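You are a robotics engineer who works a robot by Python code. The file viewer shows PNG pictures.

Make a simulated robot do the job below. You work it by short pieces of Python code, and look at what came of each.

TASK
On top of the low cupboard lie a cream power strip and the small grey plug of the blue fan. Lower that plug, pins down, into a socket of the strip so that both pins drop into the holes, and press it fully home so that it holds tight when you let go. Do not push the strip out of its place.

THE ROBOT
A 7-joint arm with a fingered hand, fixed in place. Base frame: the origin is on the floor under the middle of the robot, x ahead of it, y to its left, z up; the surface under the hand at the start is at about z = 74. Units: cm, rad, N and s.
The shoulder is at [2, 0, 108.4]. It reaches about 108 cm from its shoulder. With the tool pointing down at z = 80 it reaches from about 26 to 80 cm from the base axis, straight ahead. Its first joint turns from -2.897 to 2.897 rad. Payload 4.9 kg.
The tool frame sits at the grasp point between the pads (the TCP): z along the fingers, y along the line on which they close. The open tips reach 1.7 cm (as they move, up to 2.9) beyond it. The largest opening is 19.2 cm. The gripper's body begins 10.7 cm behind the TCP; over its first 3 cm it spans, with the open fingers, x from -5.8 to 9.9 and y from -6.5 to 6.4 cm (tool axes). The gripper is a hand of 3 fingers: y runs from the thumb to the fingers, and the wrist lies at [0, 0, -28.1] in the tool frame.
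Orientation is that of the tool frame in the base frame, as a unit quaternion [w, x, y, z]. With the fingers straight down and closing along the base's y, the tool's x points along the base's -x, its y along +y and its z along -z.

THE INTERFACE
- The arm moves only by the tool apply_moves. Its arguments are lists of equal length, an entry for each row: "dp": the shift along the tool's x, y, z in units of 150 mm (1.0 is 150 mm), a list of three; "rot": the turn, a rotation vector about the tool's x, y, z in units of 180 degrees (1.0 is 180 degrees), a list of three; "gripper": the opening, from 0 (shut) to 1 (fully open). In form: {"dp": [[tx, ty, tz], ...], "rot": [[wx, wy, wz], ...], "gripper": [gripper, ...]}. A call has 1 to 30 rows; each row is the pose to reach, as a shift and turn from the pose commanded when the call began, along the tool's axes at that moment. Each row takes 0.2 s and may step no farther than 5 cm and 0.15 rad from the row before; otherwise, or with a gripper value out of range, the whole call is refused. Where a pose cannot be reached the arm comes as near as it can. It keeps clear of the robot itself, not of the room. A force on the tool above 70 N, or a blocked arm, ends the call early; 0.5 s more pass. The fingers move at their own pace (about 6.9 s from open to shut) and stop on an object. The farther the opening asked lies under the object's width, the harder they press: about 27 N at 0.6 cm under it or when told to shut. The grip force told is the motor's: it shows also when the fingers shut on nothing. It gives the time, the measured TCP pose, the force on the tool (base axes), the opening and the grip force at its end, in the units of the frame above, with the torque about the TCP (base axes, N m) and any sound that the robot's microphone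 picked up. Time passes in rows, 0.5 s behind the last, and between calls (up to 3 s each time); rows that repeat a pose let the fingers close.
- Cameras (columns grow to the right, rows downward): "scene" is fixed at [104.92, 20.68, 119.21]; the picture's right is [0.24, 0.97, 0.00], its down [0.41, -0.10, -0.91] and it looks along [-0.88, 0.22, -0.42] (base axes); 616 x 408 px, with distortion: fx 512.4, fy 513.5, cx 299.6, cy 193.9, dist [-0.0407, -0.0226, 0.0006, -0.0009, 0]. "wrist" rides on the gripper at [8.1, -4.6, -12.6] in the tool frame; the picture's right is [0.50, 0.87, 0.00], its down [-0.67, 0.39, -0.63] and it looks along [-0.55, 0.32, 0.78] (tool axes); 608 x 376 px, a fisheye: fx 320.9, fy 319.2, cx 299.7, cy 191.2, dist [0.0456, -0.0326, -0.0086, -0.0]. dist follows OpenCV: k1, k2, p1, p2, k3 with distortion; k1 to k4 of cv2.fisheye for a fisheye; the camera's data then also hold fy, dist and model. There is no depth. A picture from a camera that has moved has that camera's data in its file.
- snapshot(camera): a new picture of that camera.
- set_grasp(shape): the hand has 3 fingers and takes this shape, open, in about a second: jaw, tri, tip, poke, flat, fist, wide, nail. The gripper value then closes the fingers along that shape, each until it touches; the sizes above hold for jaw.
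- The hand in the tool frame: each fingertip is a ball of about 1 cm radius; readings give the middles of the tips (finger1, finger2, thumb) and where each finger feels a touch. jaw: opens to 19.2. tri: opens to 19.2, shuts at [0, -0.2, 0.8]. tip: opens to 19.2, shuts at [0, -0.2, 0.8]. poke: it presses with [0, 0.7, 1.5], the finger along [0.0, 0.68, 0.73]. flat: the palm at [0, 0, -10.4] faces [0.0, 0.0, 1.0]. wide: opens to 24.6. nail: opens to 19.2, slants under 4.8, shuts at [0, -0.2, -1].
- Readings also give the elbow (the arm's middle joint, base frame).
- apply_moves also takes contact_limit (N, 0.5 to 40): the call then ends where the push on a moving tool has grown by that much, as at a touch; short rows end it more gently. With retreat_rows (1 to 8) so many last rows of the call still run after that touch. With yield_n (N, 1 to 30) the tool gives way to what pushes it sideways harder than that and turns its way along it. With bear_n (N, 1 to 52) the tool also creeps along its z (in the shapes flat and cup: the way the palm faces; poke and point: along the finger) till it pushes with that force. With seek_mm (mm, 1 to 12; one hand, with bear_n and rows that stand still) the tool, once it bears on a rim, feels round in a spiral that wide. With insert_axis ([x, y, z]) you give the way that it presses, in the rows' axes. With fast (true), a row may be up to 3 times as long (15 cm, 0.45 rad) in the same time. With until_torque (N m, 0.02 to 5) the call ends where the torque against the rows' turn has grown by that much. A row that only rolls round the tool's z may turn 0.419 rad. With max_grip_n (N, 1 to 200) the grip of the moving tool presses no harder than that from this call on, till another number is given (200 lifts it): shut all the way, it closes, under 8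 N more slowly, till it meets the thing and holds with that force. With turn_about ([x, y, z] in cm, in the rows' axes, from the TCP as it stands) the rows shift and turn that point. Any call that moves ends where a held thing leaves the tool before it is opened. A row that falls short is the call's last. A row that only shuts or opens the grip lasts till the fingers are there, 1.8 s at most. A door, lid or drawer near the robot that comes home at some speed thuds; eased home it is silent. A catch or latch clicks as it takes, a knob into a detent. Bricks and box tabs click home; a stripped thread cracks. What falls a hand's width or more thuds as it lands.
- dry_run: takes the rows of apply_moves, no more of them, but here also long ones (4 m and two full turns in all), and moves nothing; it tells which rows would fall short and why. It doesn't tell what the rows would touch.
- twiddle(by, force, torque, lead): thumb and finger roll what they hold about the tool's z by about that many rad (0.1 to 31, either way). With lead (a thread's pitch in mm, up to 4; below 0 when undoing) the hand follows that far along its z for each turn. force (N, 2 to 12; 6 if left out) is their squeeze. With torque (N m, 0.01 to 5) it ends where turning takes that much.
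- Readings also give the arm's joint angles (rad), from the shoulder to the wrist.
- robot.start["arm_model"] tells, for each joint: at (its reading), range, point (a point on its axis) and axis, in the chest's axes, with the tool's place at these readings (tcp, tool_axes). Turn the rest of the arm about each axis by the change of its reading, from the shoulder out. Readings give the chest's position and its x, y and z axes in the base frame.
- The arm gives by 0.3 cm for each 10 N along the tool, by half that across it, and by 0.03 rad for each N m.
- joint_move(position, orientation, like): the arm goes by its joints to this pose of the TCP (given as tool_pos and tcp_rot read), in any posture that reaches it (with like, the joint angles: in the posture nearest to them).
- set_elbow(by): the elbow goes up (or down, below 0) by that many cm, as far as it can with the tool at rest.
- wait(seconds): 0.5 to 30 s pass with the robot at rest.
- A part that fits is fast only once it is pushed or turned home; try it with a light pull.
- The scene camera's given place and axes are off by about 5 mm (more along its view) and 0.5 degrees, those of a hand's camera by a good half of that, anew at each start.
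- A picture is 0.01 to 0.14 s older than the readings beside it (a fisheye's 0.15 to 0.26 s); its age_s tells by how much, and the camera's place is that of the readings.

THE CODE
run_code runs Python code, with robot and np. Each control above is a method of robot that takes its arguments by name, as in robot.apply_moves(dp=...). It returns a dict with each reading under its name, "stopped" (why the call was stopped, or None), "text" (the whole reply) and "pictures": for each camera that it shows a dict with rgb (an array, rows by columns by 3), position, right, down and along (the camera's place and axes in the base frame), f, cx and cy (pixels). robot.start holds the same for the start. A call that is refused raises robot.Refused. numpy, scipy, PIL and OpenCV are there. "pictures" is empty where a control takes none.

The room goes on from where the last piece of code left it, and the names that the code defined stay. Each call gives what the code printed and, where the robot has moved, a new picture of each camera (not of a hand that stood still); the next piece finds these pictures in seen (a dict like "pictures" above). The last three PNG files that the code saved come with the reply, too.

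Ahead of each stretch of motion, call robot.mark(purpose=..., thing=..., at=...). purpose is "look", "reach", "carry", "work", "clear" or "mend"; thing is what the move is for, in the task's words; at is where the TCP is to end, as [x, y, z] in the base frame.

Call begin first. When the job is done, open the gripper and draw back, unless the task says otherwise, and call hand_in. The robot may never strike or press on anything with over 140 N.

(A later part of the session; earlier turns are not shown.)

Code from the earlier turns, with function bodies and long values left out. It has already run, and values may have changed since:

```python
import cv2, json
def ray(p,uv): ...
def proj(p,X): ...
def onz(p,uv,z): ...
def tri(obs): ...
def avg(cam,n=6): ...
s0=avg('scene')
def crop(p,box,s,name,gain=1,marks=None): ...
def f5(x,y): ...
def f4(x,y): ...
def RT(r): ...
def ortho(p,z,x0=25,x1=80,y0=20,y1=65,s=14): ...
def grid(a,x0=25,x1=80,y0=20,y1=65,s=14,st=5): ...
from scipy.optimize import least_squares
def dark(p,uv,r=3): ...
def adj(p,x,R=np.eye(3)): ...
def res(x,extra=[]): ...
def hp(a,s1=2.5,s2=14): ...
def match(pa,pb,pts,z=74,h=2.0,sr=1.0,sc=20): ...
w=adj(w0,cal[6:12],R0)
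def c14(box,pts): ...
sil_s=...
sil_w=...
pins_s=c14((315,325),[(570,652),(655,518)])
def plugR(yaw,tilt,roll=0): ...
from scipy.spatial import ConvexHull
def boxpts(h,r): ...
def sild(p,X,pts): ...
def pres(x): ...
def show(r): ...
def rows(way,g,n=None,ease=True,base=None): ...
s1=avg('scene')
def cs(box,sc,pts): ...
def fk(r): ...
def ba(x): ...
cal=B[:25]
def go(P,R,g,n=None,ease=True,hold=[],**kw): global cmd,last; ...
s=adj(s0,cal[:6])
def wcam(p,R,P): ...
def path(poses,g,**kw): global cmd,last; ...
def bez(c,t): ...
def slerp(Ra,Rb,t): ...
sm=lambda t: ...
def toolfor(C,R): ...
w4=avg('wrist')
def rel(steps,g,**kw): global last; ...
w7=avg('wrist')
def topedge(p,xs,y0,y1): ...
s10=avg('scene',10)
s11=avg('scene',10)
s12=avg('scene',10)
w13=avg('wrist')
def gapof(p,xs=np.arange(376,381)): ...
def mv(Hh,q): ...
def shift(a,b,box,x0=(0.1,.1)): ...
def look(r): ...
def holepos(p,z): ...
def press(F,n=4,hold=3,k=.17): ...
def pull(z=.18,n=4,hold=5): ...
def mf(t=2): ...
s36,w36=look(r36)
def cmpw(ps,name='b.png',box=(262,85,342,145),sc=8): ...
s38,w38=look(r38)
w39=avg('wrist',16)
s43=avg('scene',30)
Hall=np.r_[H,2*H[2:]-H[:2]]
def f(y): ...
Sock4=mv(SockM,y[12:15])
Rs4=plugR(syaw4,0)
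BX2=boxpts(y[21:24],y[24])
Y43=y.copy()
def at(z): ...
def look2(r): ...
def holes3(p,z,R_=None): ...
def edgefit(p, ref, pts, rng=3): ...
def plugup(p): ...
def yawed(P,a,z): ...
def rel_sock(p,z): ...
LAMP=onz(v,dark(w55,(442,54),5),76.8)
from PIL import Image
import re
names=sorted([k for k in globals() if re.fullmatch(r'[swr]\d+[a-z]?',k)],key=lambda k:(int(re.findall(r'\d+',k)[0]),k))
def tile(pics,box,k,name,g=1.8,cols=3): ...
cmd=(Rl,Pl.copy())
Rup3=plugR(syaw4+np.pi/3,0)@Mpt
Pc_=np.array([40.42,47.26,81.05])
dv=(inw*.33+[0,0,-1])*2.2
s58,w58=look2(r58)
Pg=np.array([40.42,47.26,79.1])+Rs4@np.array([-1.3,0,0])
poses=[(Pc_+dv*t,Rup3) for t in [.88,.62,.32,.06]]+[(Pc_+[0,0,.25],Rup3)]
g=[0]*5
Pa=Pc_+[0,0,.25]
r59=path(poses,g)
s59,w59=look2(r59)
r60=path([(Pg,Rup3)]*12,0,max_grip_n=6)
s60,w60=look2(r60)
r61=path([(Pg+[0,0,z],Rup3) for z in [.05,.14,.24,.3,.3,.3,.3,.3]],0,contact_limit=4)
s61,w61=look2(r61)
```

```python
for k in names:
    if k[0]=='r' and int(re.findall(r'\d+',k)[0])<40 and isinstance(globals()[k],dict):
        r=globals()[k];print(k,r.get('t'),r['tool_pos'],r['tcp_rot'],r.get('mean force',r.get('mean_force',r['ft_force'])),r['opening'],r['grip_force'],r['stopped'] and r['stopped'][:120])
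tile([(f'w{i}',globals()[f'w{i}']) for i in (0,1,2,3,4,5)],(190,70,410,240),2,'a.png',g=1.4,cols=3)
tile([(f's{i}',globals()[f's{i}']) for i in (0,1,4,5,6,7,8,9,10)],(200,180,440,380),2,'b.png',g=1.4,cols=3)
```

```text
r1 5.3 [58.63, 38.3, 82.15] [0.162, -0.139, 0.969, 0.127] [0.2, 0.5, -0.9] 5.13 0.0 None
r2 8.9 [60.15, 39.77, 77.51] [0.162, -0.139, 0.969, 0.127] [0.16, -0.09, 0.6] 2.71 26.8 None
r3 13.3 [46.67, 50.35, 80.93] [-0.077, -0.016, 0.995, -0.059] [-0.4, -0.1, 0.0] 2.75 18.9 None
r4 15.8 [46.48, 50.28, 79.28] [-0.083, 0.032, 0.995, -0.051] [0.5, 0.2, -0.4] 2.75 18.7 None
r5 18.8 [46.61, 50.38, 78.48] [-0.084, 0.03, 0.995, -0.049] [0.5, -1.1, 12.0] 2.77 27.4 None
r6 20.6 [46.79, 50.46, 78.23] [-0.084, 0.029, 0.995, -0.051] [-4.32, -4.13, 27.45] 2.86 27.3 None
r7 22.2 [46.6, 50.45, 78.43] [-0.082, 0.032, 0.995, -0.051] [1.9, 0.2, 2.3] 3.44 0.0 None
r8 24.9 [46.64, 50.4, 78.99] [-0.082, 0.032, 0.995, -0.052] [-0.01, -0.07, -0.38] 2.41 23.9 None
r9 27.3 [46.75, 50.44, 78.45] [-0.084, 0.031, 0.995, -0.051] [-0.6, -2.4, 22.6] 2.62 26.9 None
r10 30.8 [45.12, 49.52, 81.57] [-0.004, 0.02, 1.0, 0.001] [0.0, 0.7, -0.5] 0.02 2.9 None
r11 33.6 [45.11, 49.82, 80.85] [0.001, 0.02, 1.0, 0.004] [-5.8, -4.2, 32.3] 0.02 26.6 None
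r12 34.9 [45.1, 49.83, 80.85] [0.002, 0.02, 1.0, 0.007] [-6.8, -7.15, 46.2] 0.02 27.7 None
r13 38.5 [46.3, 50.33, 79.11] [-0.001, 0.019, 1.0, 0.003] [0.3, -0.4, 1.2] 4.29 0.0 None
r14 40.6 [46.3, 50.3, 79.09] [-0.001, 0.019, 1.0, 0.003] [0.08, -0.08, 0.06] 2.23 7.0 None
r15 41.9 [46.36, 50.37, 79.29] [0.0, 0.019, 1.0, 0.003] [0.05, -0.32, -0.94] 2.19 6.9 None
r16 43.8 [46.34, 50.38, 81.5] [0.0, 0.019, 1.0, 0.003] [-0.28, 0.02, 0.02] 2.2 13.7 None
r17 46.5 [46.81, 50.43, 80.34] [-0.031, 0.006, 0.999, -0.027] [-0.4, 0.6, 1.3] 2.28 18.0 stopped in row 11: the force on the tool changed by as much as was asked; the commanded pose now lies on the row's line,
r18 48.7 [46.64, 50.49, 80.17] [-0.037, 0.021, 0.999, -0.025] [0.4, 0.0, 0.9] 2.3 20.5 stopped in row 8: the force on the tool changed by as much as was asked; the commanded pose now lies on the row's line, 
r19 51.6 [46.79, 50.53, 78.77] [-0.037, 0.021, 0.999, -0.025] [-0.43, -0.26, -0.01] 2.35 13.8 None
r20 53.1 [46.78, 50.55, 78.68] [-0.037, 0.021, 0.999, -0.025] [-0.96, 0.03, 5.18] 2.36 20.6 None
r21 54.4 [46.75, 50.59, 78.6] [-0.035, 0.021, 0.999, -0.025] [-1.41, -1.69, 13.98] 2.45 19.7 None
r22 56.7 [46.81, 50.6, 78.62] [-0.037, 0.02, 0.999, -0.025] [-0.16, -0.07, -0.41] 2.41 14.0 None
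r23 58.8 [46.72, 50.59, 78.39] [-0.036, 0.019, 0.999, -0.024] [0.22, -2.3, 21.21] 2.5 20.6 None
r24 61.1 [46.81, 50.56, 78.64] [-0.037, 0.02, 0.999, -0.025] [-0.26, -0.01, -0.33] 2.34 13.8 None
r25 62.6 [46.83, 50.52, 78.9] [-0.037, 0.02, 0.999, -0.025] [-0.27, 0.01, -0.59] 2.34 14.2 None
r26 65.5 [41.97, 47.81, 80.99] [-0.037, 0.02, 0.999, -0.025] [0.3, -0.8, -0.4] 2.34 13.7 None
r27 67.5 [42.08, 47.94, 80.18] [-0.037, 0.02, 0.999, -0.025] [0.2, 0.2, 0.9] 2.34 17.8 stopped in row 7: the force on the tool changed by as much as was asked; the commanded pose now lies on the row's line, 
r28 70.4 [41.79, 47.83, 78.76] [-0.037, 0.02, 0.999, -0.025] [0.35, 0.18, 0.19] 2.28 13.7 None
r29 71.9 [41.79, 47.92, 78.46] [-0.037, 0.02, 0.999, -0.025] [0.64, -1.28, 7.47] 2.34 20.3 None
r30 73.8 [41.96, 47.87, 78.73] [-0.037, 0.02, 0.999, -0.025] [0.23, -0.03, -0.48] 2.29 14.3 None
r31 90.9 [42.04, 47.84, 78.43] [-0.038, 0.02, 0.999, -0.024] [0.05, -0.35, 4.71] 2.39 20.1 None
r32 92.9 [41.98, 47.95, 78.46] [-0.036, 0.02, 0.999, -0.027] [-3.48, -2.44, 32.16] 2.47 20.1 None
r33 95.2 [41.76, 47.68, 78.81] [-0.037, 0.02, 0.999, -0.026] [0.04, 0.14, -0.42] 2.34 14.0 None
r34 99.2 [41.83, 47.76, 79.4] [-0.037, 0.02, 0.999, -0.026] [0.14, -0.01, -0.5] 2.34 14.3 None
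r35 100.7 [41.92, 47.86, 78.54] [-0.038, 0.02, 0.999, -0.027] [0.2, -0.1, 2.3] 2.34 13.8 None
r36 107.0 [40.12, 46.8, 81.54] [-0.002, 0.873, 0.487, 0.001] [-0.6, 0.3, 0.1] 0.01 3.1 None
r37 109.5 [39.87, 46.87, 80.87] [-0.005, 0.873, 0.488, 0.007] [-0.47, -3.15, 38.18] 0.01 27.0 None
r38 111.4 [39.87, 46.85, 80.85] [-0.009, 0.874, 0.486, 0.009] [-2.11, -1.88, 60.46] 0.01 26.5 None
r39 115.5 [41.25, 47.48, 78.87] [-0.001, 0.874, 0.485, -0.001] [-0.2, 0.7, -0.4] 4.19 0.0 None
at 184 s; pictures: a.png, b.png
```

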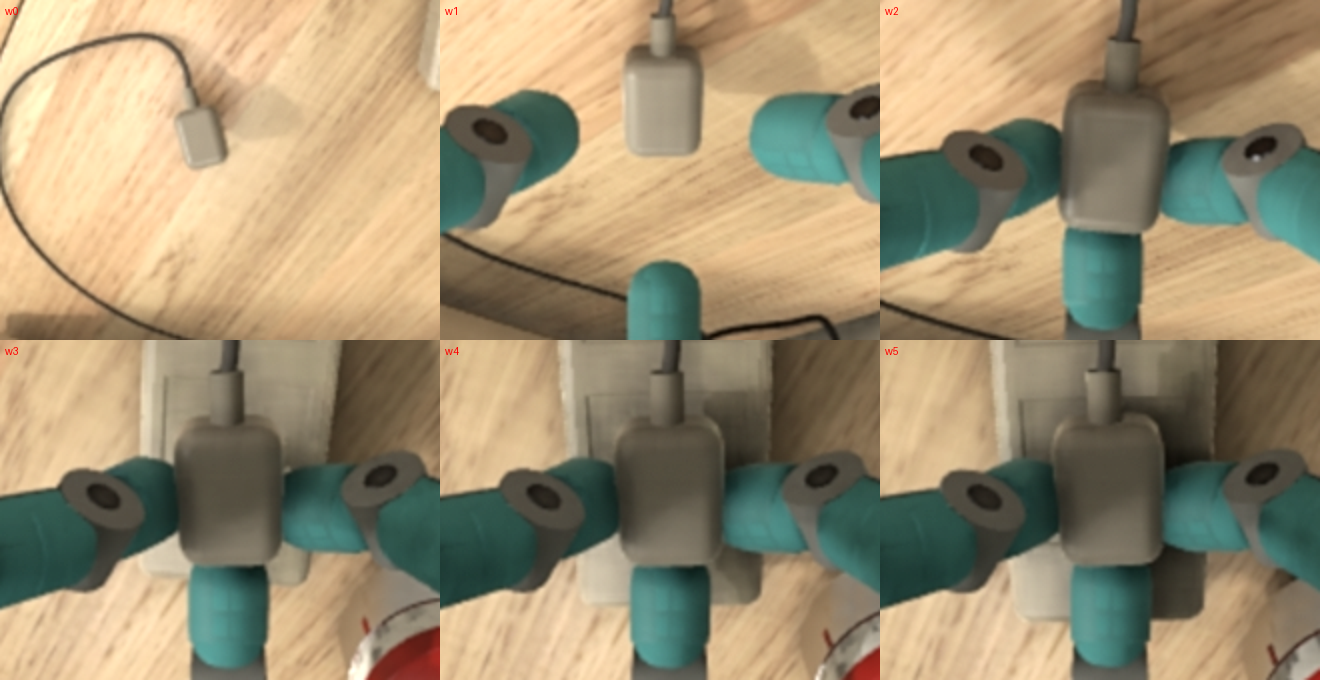

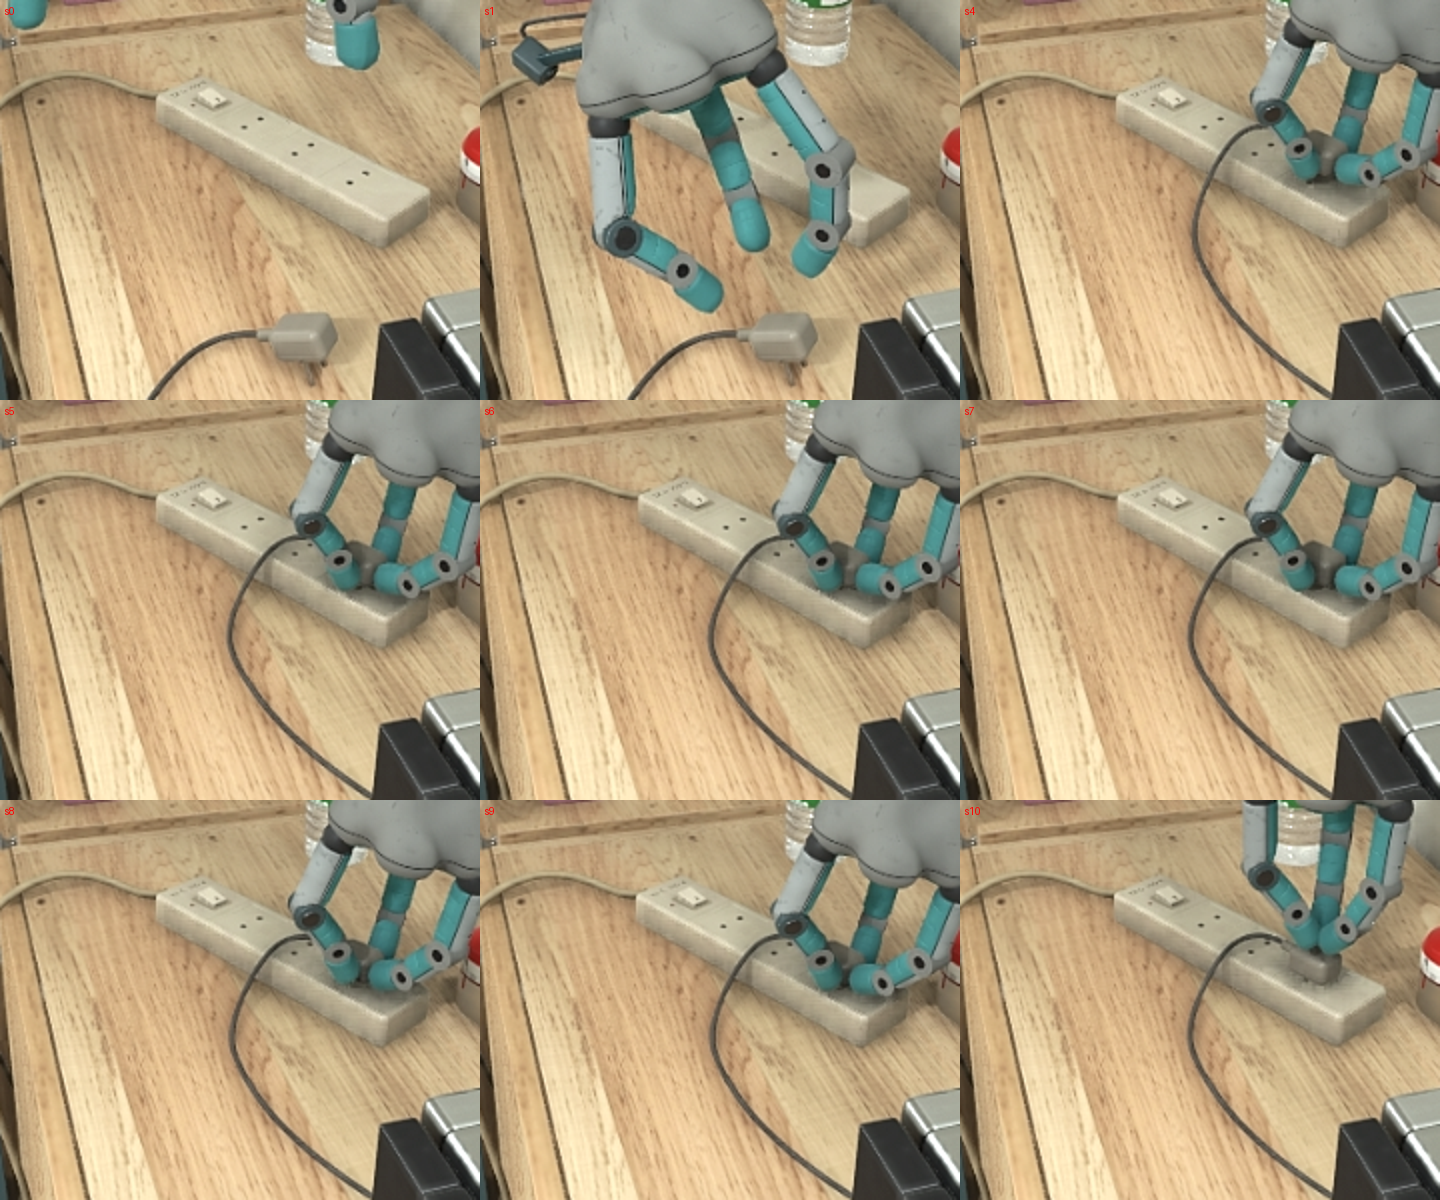

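```python
s01=dict(s0);s01['rgb']=(np.array(s0['rgb'],float)+np.array(s1['rgb'],float))/2
crop(s01,(322,328,378,380),18,'a.png',1.5)
tile([('s10',s10),('s11',s11),('s12',s12)],(355,243,399,283),11,'b.png',cols=3)
tile([('s36',s36),('s38',s38),('s58',s58)],(328,228,372,268),11,'c.png',cols=3)
print(BX2.min(0),BX2.max(0))
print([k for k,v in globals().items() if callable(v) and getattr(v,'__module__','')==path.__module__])
```

```text
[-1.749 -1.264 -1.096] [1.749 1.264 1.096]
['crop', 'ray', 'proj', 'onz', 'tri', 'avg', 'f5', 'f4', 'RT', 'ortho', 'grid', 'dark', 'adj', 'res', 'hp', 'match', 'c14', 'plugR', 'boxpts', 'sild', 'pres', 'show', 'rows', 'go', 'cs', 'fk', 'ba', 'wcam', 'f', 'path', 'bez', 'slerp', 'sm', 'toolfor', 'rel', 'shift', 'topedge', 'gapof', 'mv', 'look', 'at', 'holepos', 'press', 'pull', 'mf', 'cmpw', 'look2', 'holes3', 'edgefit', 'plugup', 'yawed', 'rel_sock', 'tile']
at 184 s; pictures: a.png, b.png, c.png
```

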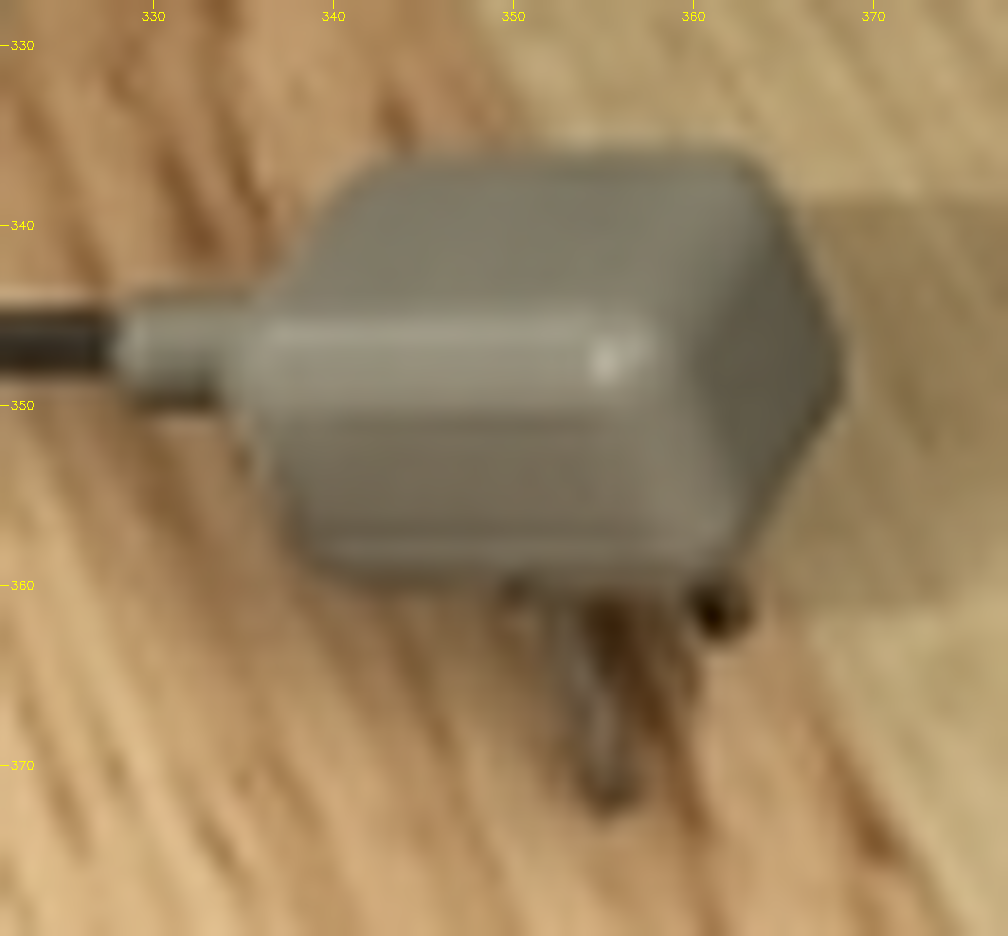

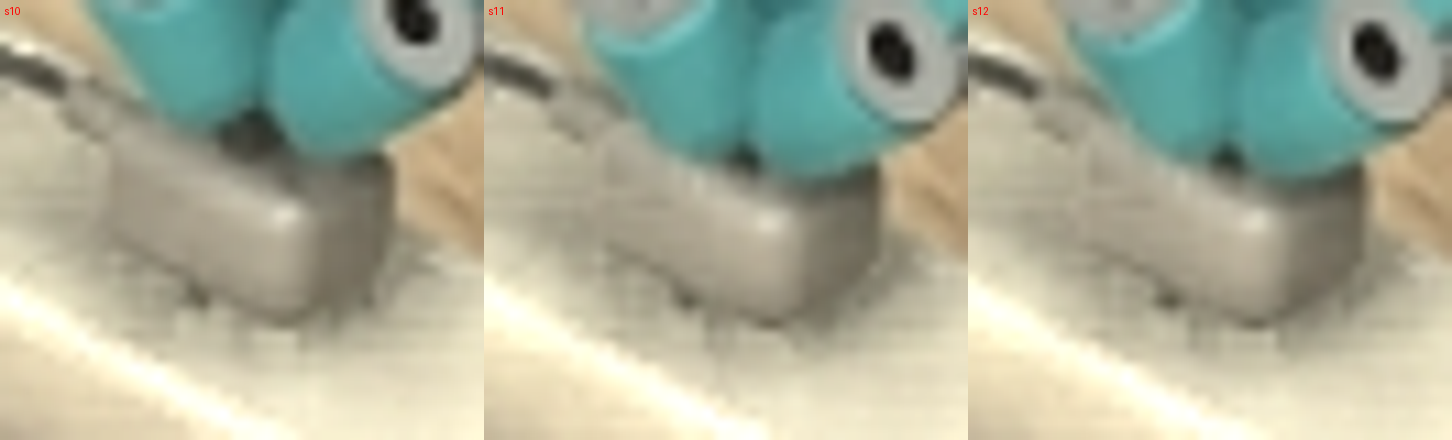

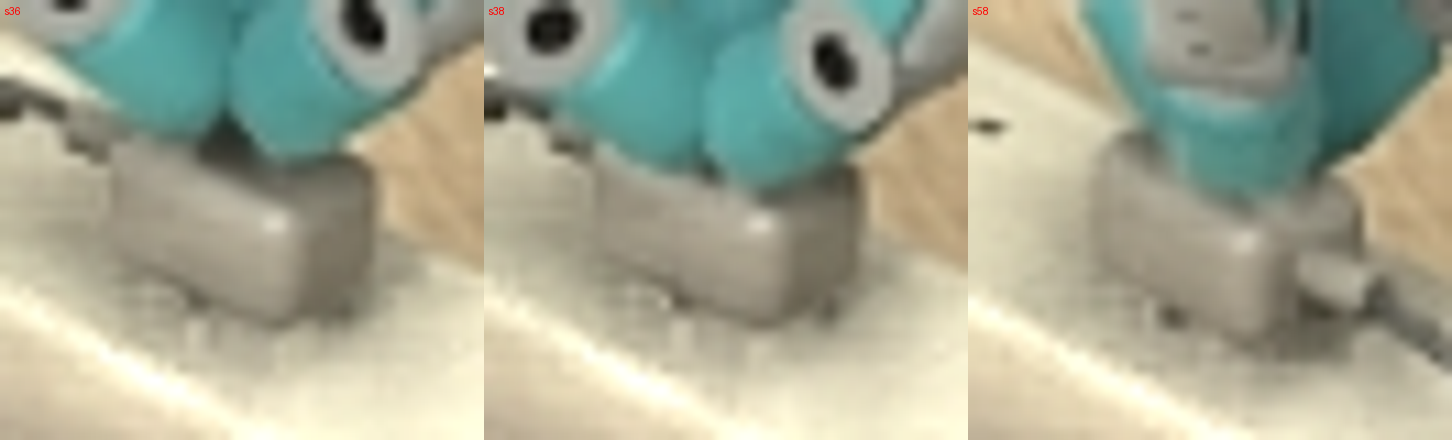

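```python
print({k:(v if k!='rgb' else None) for k,v in s.items()})
print({k:(v if k!='rgb' else None) for k,v in s0.items()})
for u in [(355.3,371.5),(361.5,361.7)]: print(onz(s,np.array(u),74.09+.15))
```

```text
{'position': array([104.278,  21.45 , 118.843]), 'right': array([0.26 , 0.966, 0.005]), 'down': array([ 0.409, -0.105, -0.907]), 'along': array([-0.875,  0.238, -0.422]), 'f': 512.4, 'cx': 299.6, 'cy': 193.9, 'fy': 513.5, 'dist': array([-0.041, -0.023,  0.001, -0.001,  0.   ]), 'model': 'radial', 'age_s': 0.03, 'rgb': None}
{'position': array([104.92,  20.68, 119.21]), 'right': array([0.241, 0.971, 0.   ]), 'down': array([ 0.41 , -0.102, -0.906]), 'along': array([-0.88 ,  0.219, -0.422]), 'f': 512.4, 'cx': 299.6, 'cy': 193.9, 'fy': 513.5, 'dist': array([-0.041, -0.023,  0.001, -0.001,  0.   ]), 'model': 'radial', 'age_s': 0.03, 'rgb': None}
[61.636 40.03  74.24 ]
[60.299 41.335 74.24 ]
at 184 s; pictures: none, as the robot has not moved
```

```python
def pres2(x):
    r=pres(x);r[-2]*=0.01;return r
x0=np.array([60.5,40,76.8,0.8,.33,1.75,1.26,1.1,.45,0,1.7,-2.8,.3])
try:
    o=least_squares(pres2,x0);print(o.x,o.cost);J=o.jac;print(np.sqrt(np.diag(np.linalg.inv(J.T@J))))
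except Exception as e: print(e)
print(pins_s,cal[24],type(w),sil_s.shape,sil_w.shape)
```

```text
[60.208 39.872 76.646  0.806  0.426  1.742  1.227  1.026  0.486  0.02   1.768 -3.069  0.221] 14.688090138158818
[0.014 0.013 0.018 0.013 0.021 0.023 0.022 0.034 0.067 0.073 0.061 0.067 0.115]
[[355.214 371.071]
 [361.286 361.5  ]] 74.09381734243466 <class 'dict'> (18, 2) (17, 2)
at 184 s; pictures: none, as the robot has not moved
```

```python
x=o.x;X=boxpts(x[5:8],x[8])@plugR(x[3],x[4]).T+x[:3]
def outline(p,X,step=.5):
    u=proj(p,X);hh=ConvexHull(u);v=u[hh.vertices];out=[]
    L=np.r_[0,np.cumsum(np.linalg.norm(np.roll(v,-1,0)-v,axis=1))];vv=np.r_[v,v[:1]];t=np.arange(0,L[-1],step)
    return np.c_[np.interp(t,L,vv[:,0]),np.interp(t,L,vv[:,1])]
crop(s01,(322,328,378,380),18,'a.png',1.5,outline(s,X,1))
np.set_printoptions(linewidth=200)
print(s01['rgb'][331:366,343:349].mean(1).round(0).T)
crop(s43,(332,218,378,262),22,'b.png',1.8)
crop(w4,(275,75,335,195),9,'c.png',1.6)
```

```text
[[142. 140. 137. 133. 131. 125. 115. 113. 112. 113. 113. 114. 114. 116. 125. 135. 130. 128. 125. 118. 107. 108. 106. 106. 105. 103.  98. 105.  97.  95. 106. 112. 114. 116. 121.]
 [117. 115. 111. 108. 109. 109. 106. 107. 108. 109. 110. 110. 111. 113. 121. 131. 126. 124. 120. 113. 101. 101.  99.  99.  98.  96.  92.  97.  88.  83.  90.  93.  94.  96. 100.]
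 [ 88.  87.  84.  81.  84.  89.  90.  94.  96.  96.  97.  97.  98. 100. 109. 118. 113. 110. 107. 100.  87.  88.  86.  86.  84.  83.  79.  84.  74.  66.  71.  72.  72.  73.  76.]]
at 184 s; pictures: a.png, b.png, c.png
```

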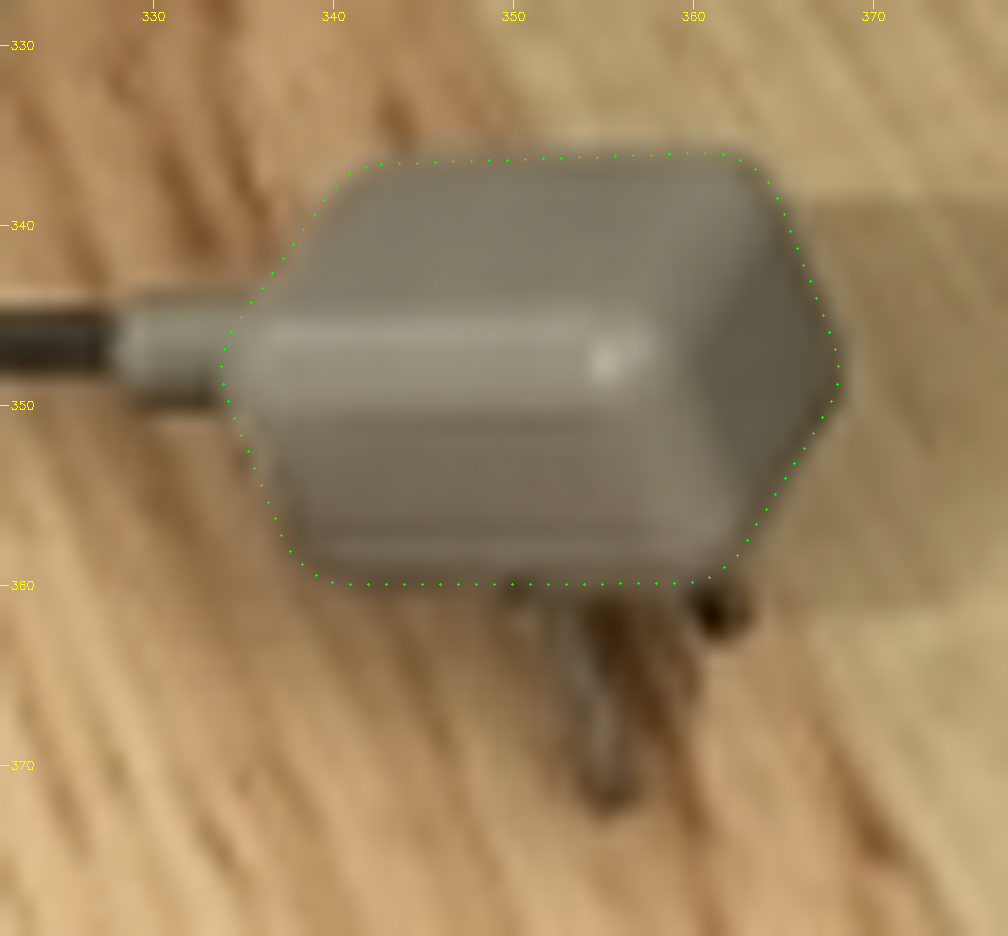

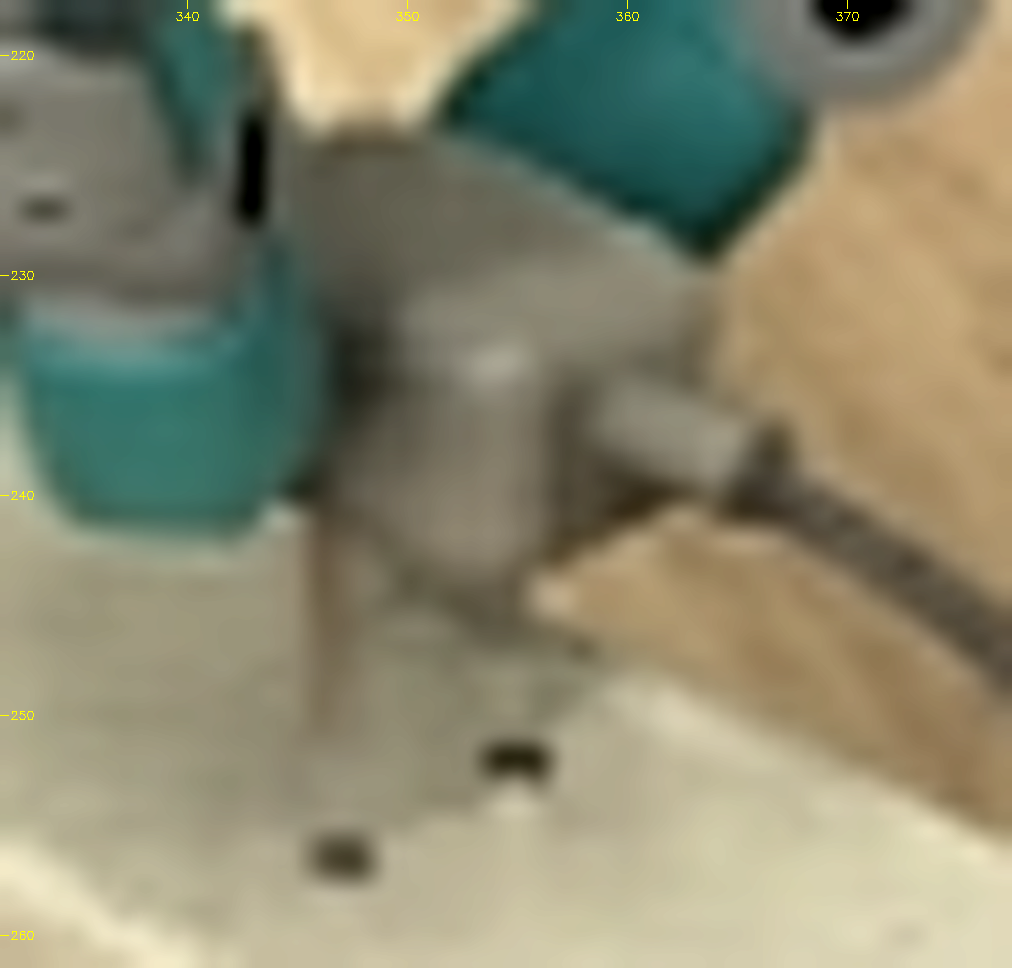

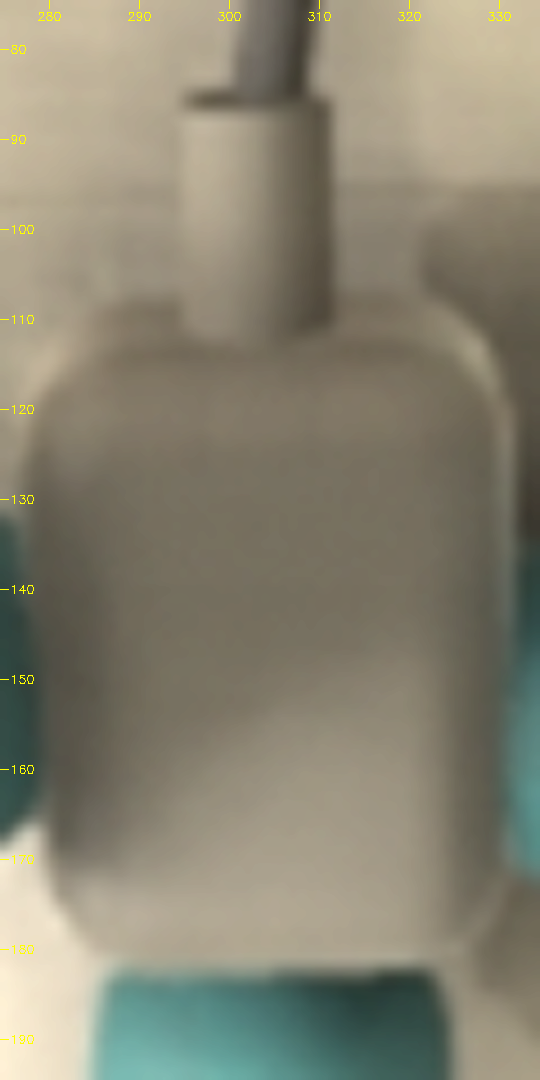

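```python
tile([('w39',w39),('w59',w59)],(225,105,345,215),6,'a.png',g=1.6,cols=2)
tile([('w13',w13),('w7',w7)],(245,80,365,200),6,'b.png',g=1.6,cols=2)
tile([('w38',w38),('w58',w58)],(245,80,365,180),6,'c.png',g=1.6,cols=2)
```

```text
at 184 s; pictures: a.png, b.png, c.png
```

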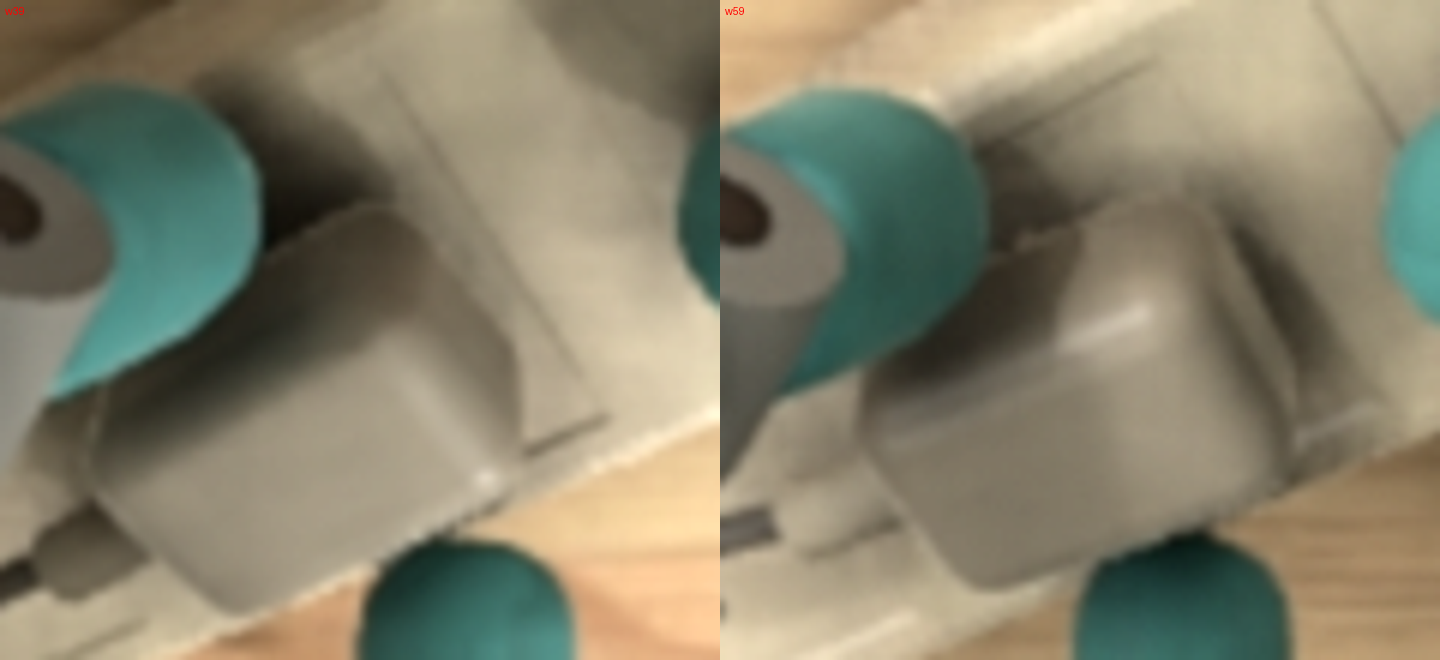

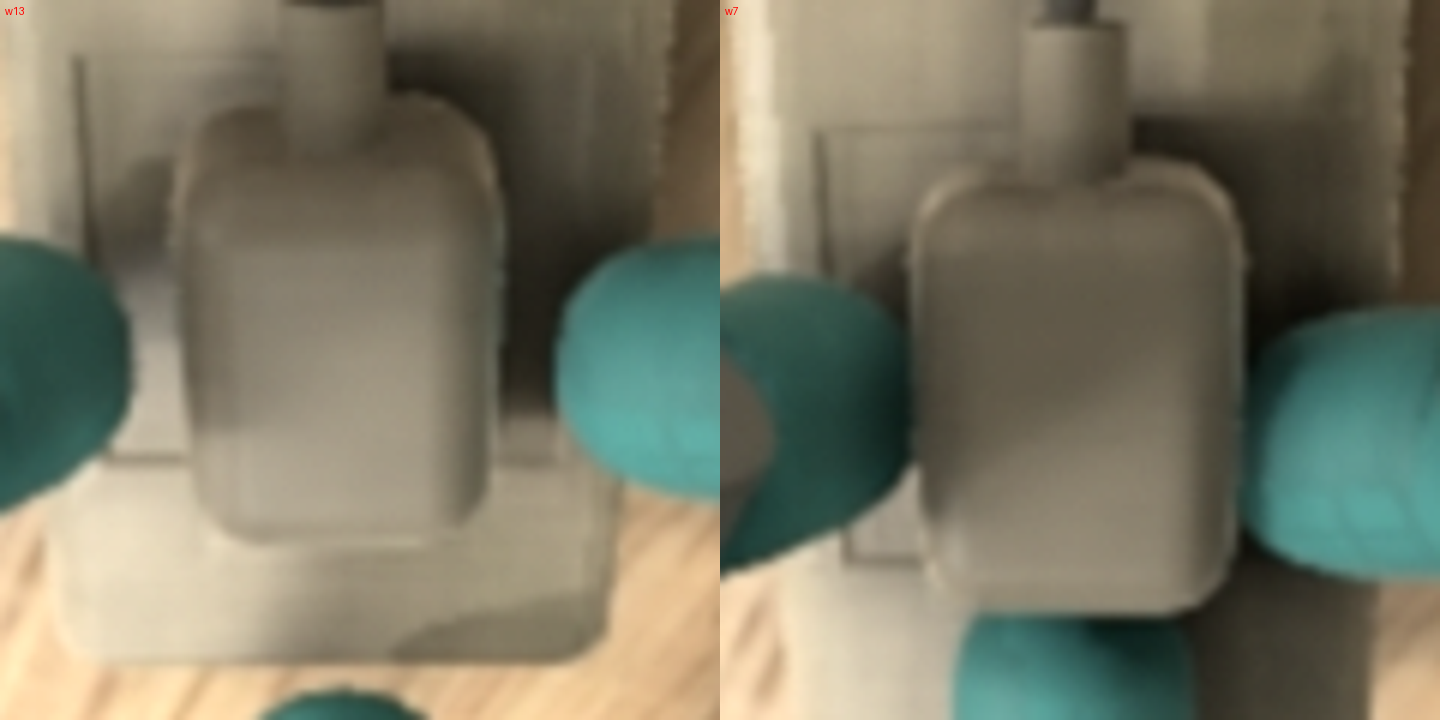

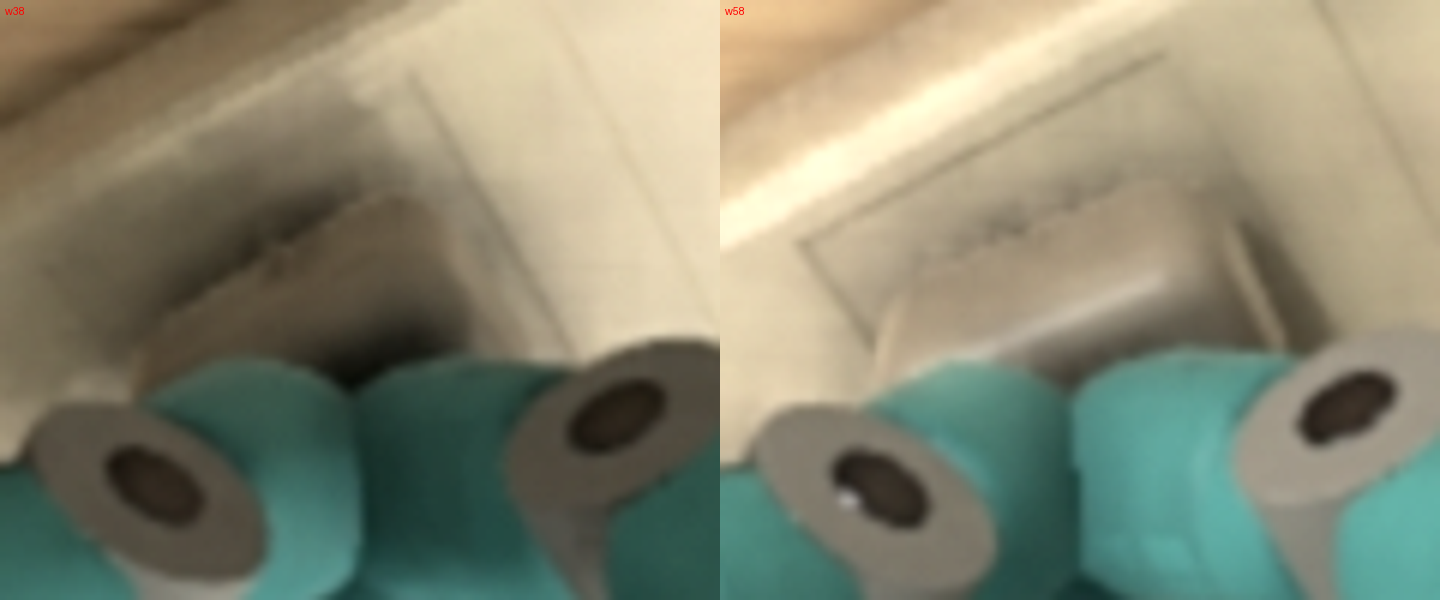

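```python
Hs=(mv(Hall,Y43[12:15])-Sock4)@Rs4;print(Hs, LAMP, (LAMP-Sock4)@Rs4 if LAMP is not None else None)
def tostrip(v,S=Sock4,Rz=Rs4):
    q=dict(v);q['position']=(v['position']-S)@Rz
    for k in('right','down','along'): q[k]=v[k]@Rz
    return q
ims=[]
for i in (36,38,39,45,57,58,59,61):
    R_,P_=RT(globals()[f'r{i}']);v=tostrip(wcam(globals()[f'w{i}'],R_,P_))
    a=np.array(v['rgb']).copy()
    for u in proj(v,np.r_[Hs,[(LAMP-Sock4)@Rs4]]): cv2.circle(a,(int(round(u[0])),int(round(u[1]))),7,(0,255,0),1)
    ims.append((f'w{i}',dict(rgb=a)))
tile(ims,(150,0,550,260),1,'a.png',g=1.3,cols=3)
```

```text
[[ 5.504 -0.947  0.009]
 [ 5.508  0.947  0.01 ]
 [ 0.006 -0.95   0.001]
 [-0.006  0.95  -0.001]
 [-5.492 -0.954 -0.007]
 [-5.52   0.954 -0.012]] [31.517 40.62  76.8  ] [-10.923  -1.676   0.047]
at 184 s; pictures: a.png
```

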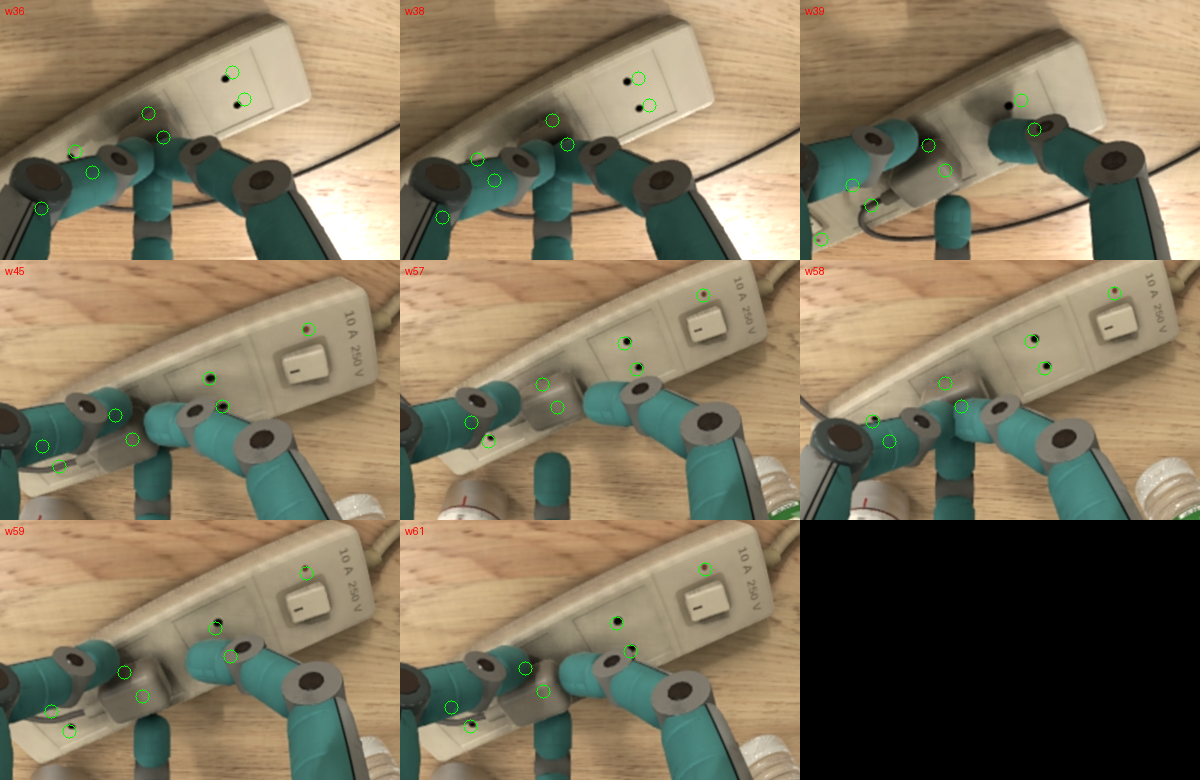

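```python
HN=np.array([[5.5,-.95,0],[5.5,.95,0],[0,-.95,0],[0,.95,0],[-5.5,-.95,0],[-5.5,.95,0],[-10.92,-1.68,.05]])
vis={43:[4,5,6],45:[4,6],46:[4,6],55:[4,5,6],56:[4,5,6],57:[1,4,5,6],58:[0,4,5,6],59:[1,4,6],60:[1,4,6],61:[1,4,6]}
V0={};U={}
for i,ids in vis.items():
    R_,P_=RT(globals()[f'r{i}']);v=tostrip(wcam(globals()[f'w{i}'],R_,P_));V0[i]=v
    U[i]=np.array([dark(v,dark(v,u,8 if j!=0 else 6),6 if j in(4,5) else 5) for j,u in zip(ids,proj(v,HN[ids]))])
keys=list(vis)
def rs(x):
    H=HN.copy();H[6]+=x[:3];out=[x[:3]/.1]
    for n,i in enumerate(keys):
        y=x[6+6*n:12+6*n].copy();out+=[y[:3]/.15,y[3:]/[.001,.001,.006]];y[3:]+=x[3:6]
        out.append((proj(adj(V0[i],y),H[vis[i]])-U[i]).ravel()/.2)
    out.append(x[3:6]/.004)
    return np.concatenate(out)
o2=least_squares(rs,np.zeros(6+6*len(keys)));print(o2.cost,o2.x[:6]);print(o2.x[6:].reshape(-1,6))
VW={i:adj(V0[i],o2.x[6+6*n:12+6*n]+np.r_[0,0,0,o2.x[3:6]]) for n,i in enumerate(keys)}
VS={}
for i in keys:
    v=tostrip(s);v['rgb']=globals()[f's{i}']['rgb'];ids=[0,4]+([1,5] if i in(57,58) else [])
    u=proj(v,HN[ids]);uu=np.array([dark(v,q,3) for q in u]);d=(uu-u).mean(0);print(i,(uu-u).ravel())
    v['cx']+=d[0];v['cy']+=d[1];VS[i]=v
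def ov(v,X,box,k,g=1.8):
    crop(v,box,k,'t.png',g,outline(v,X,1 if k>12 else 2));return Image.open('t.png').copy()
def row(ims,name):
    W=sum(i.width for i in ims);im=Image.new('RGB',(W,max(i.height for i in ims)));x=0
    for i in ims: im.paste(i,(x,0));x+=i.width
    im.save(name)
Xf=boxpts([1.75,1.25,1.0],.48)+[0,0,1.0]
A=[ov(VS[i],Xf,(334,230,370,264),14) for i in(57,58,59)];B=[ov(VW[57],Xf,(255,100,345,180),8),ov(VW[59],Xf,(235,128,325,208),8)];C=[ov(VS[45],Xf,(334,230,370,264),18),ov(VW[45],Xf,(230,138,320,218),8)]
row(A,'a.png');row(B,'b.png');row(C,'c.png')
```

```text
860.6846261907499 [ 0.082  0.153 -0.128  0.013  0.001 -0.009]
[[-0.167 -0.14  -0.053 -0.     0.    -0.013]
 [-0.133 -0.208  0.023 -0.     0.    -0.012]
 [-0.012 -0.121  0.011 -0.     0.    -0.015]
 [ 0.005 -0.07  -0.114 -0.     0.    -0.013]
 [ 0.033 -0.062 -0.035 -0.     0.    -0.012]
 [ 0.211 -0.156  0.014 -0.    -0.001  0.008]
 [ 0.431 -0.415  0.044  0.001  0.001  0.032]
 [ 0.153  0.048  0.017  0.    -0.    -0.   ]
 [ 0.237 -0.052  0.017  0.    -0.001  0.003]
 [ 0.094 -0.074  0.009  0.    -0.     0.002]]
43 [-0.048  0.157 -0.234  0.554]
45 [-0.002  0.18  -0.151  0.497]
46 [ 0.441 -0.055 -0.125  0.385]
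55 [-0.229 -0.016 -0.662  0.453]
56 [-0.207  0.012 -0.673  0.378]
57 [ 2.723 -0.99  -0.715  0.417 -0.997  0.405 -0.658  0.14 ]
58 [ 2.719 -0.934 -0.598  0.468 -0.693  0.404 -0.702  0.209]
59 [ 1.844 -0.767 -0.183 -0.207]
60 [ 2.76  -0.816 -0.977  0.433]
61 [ 3.725 -0.867 -0.991  0.424]
at 184 s; pictures: a.png, b.png, c.png
```

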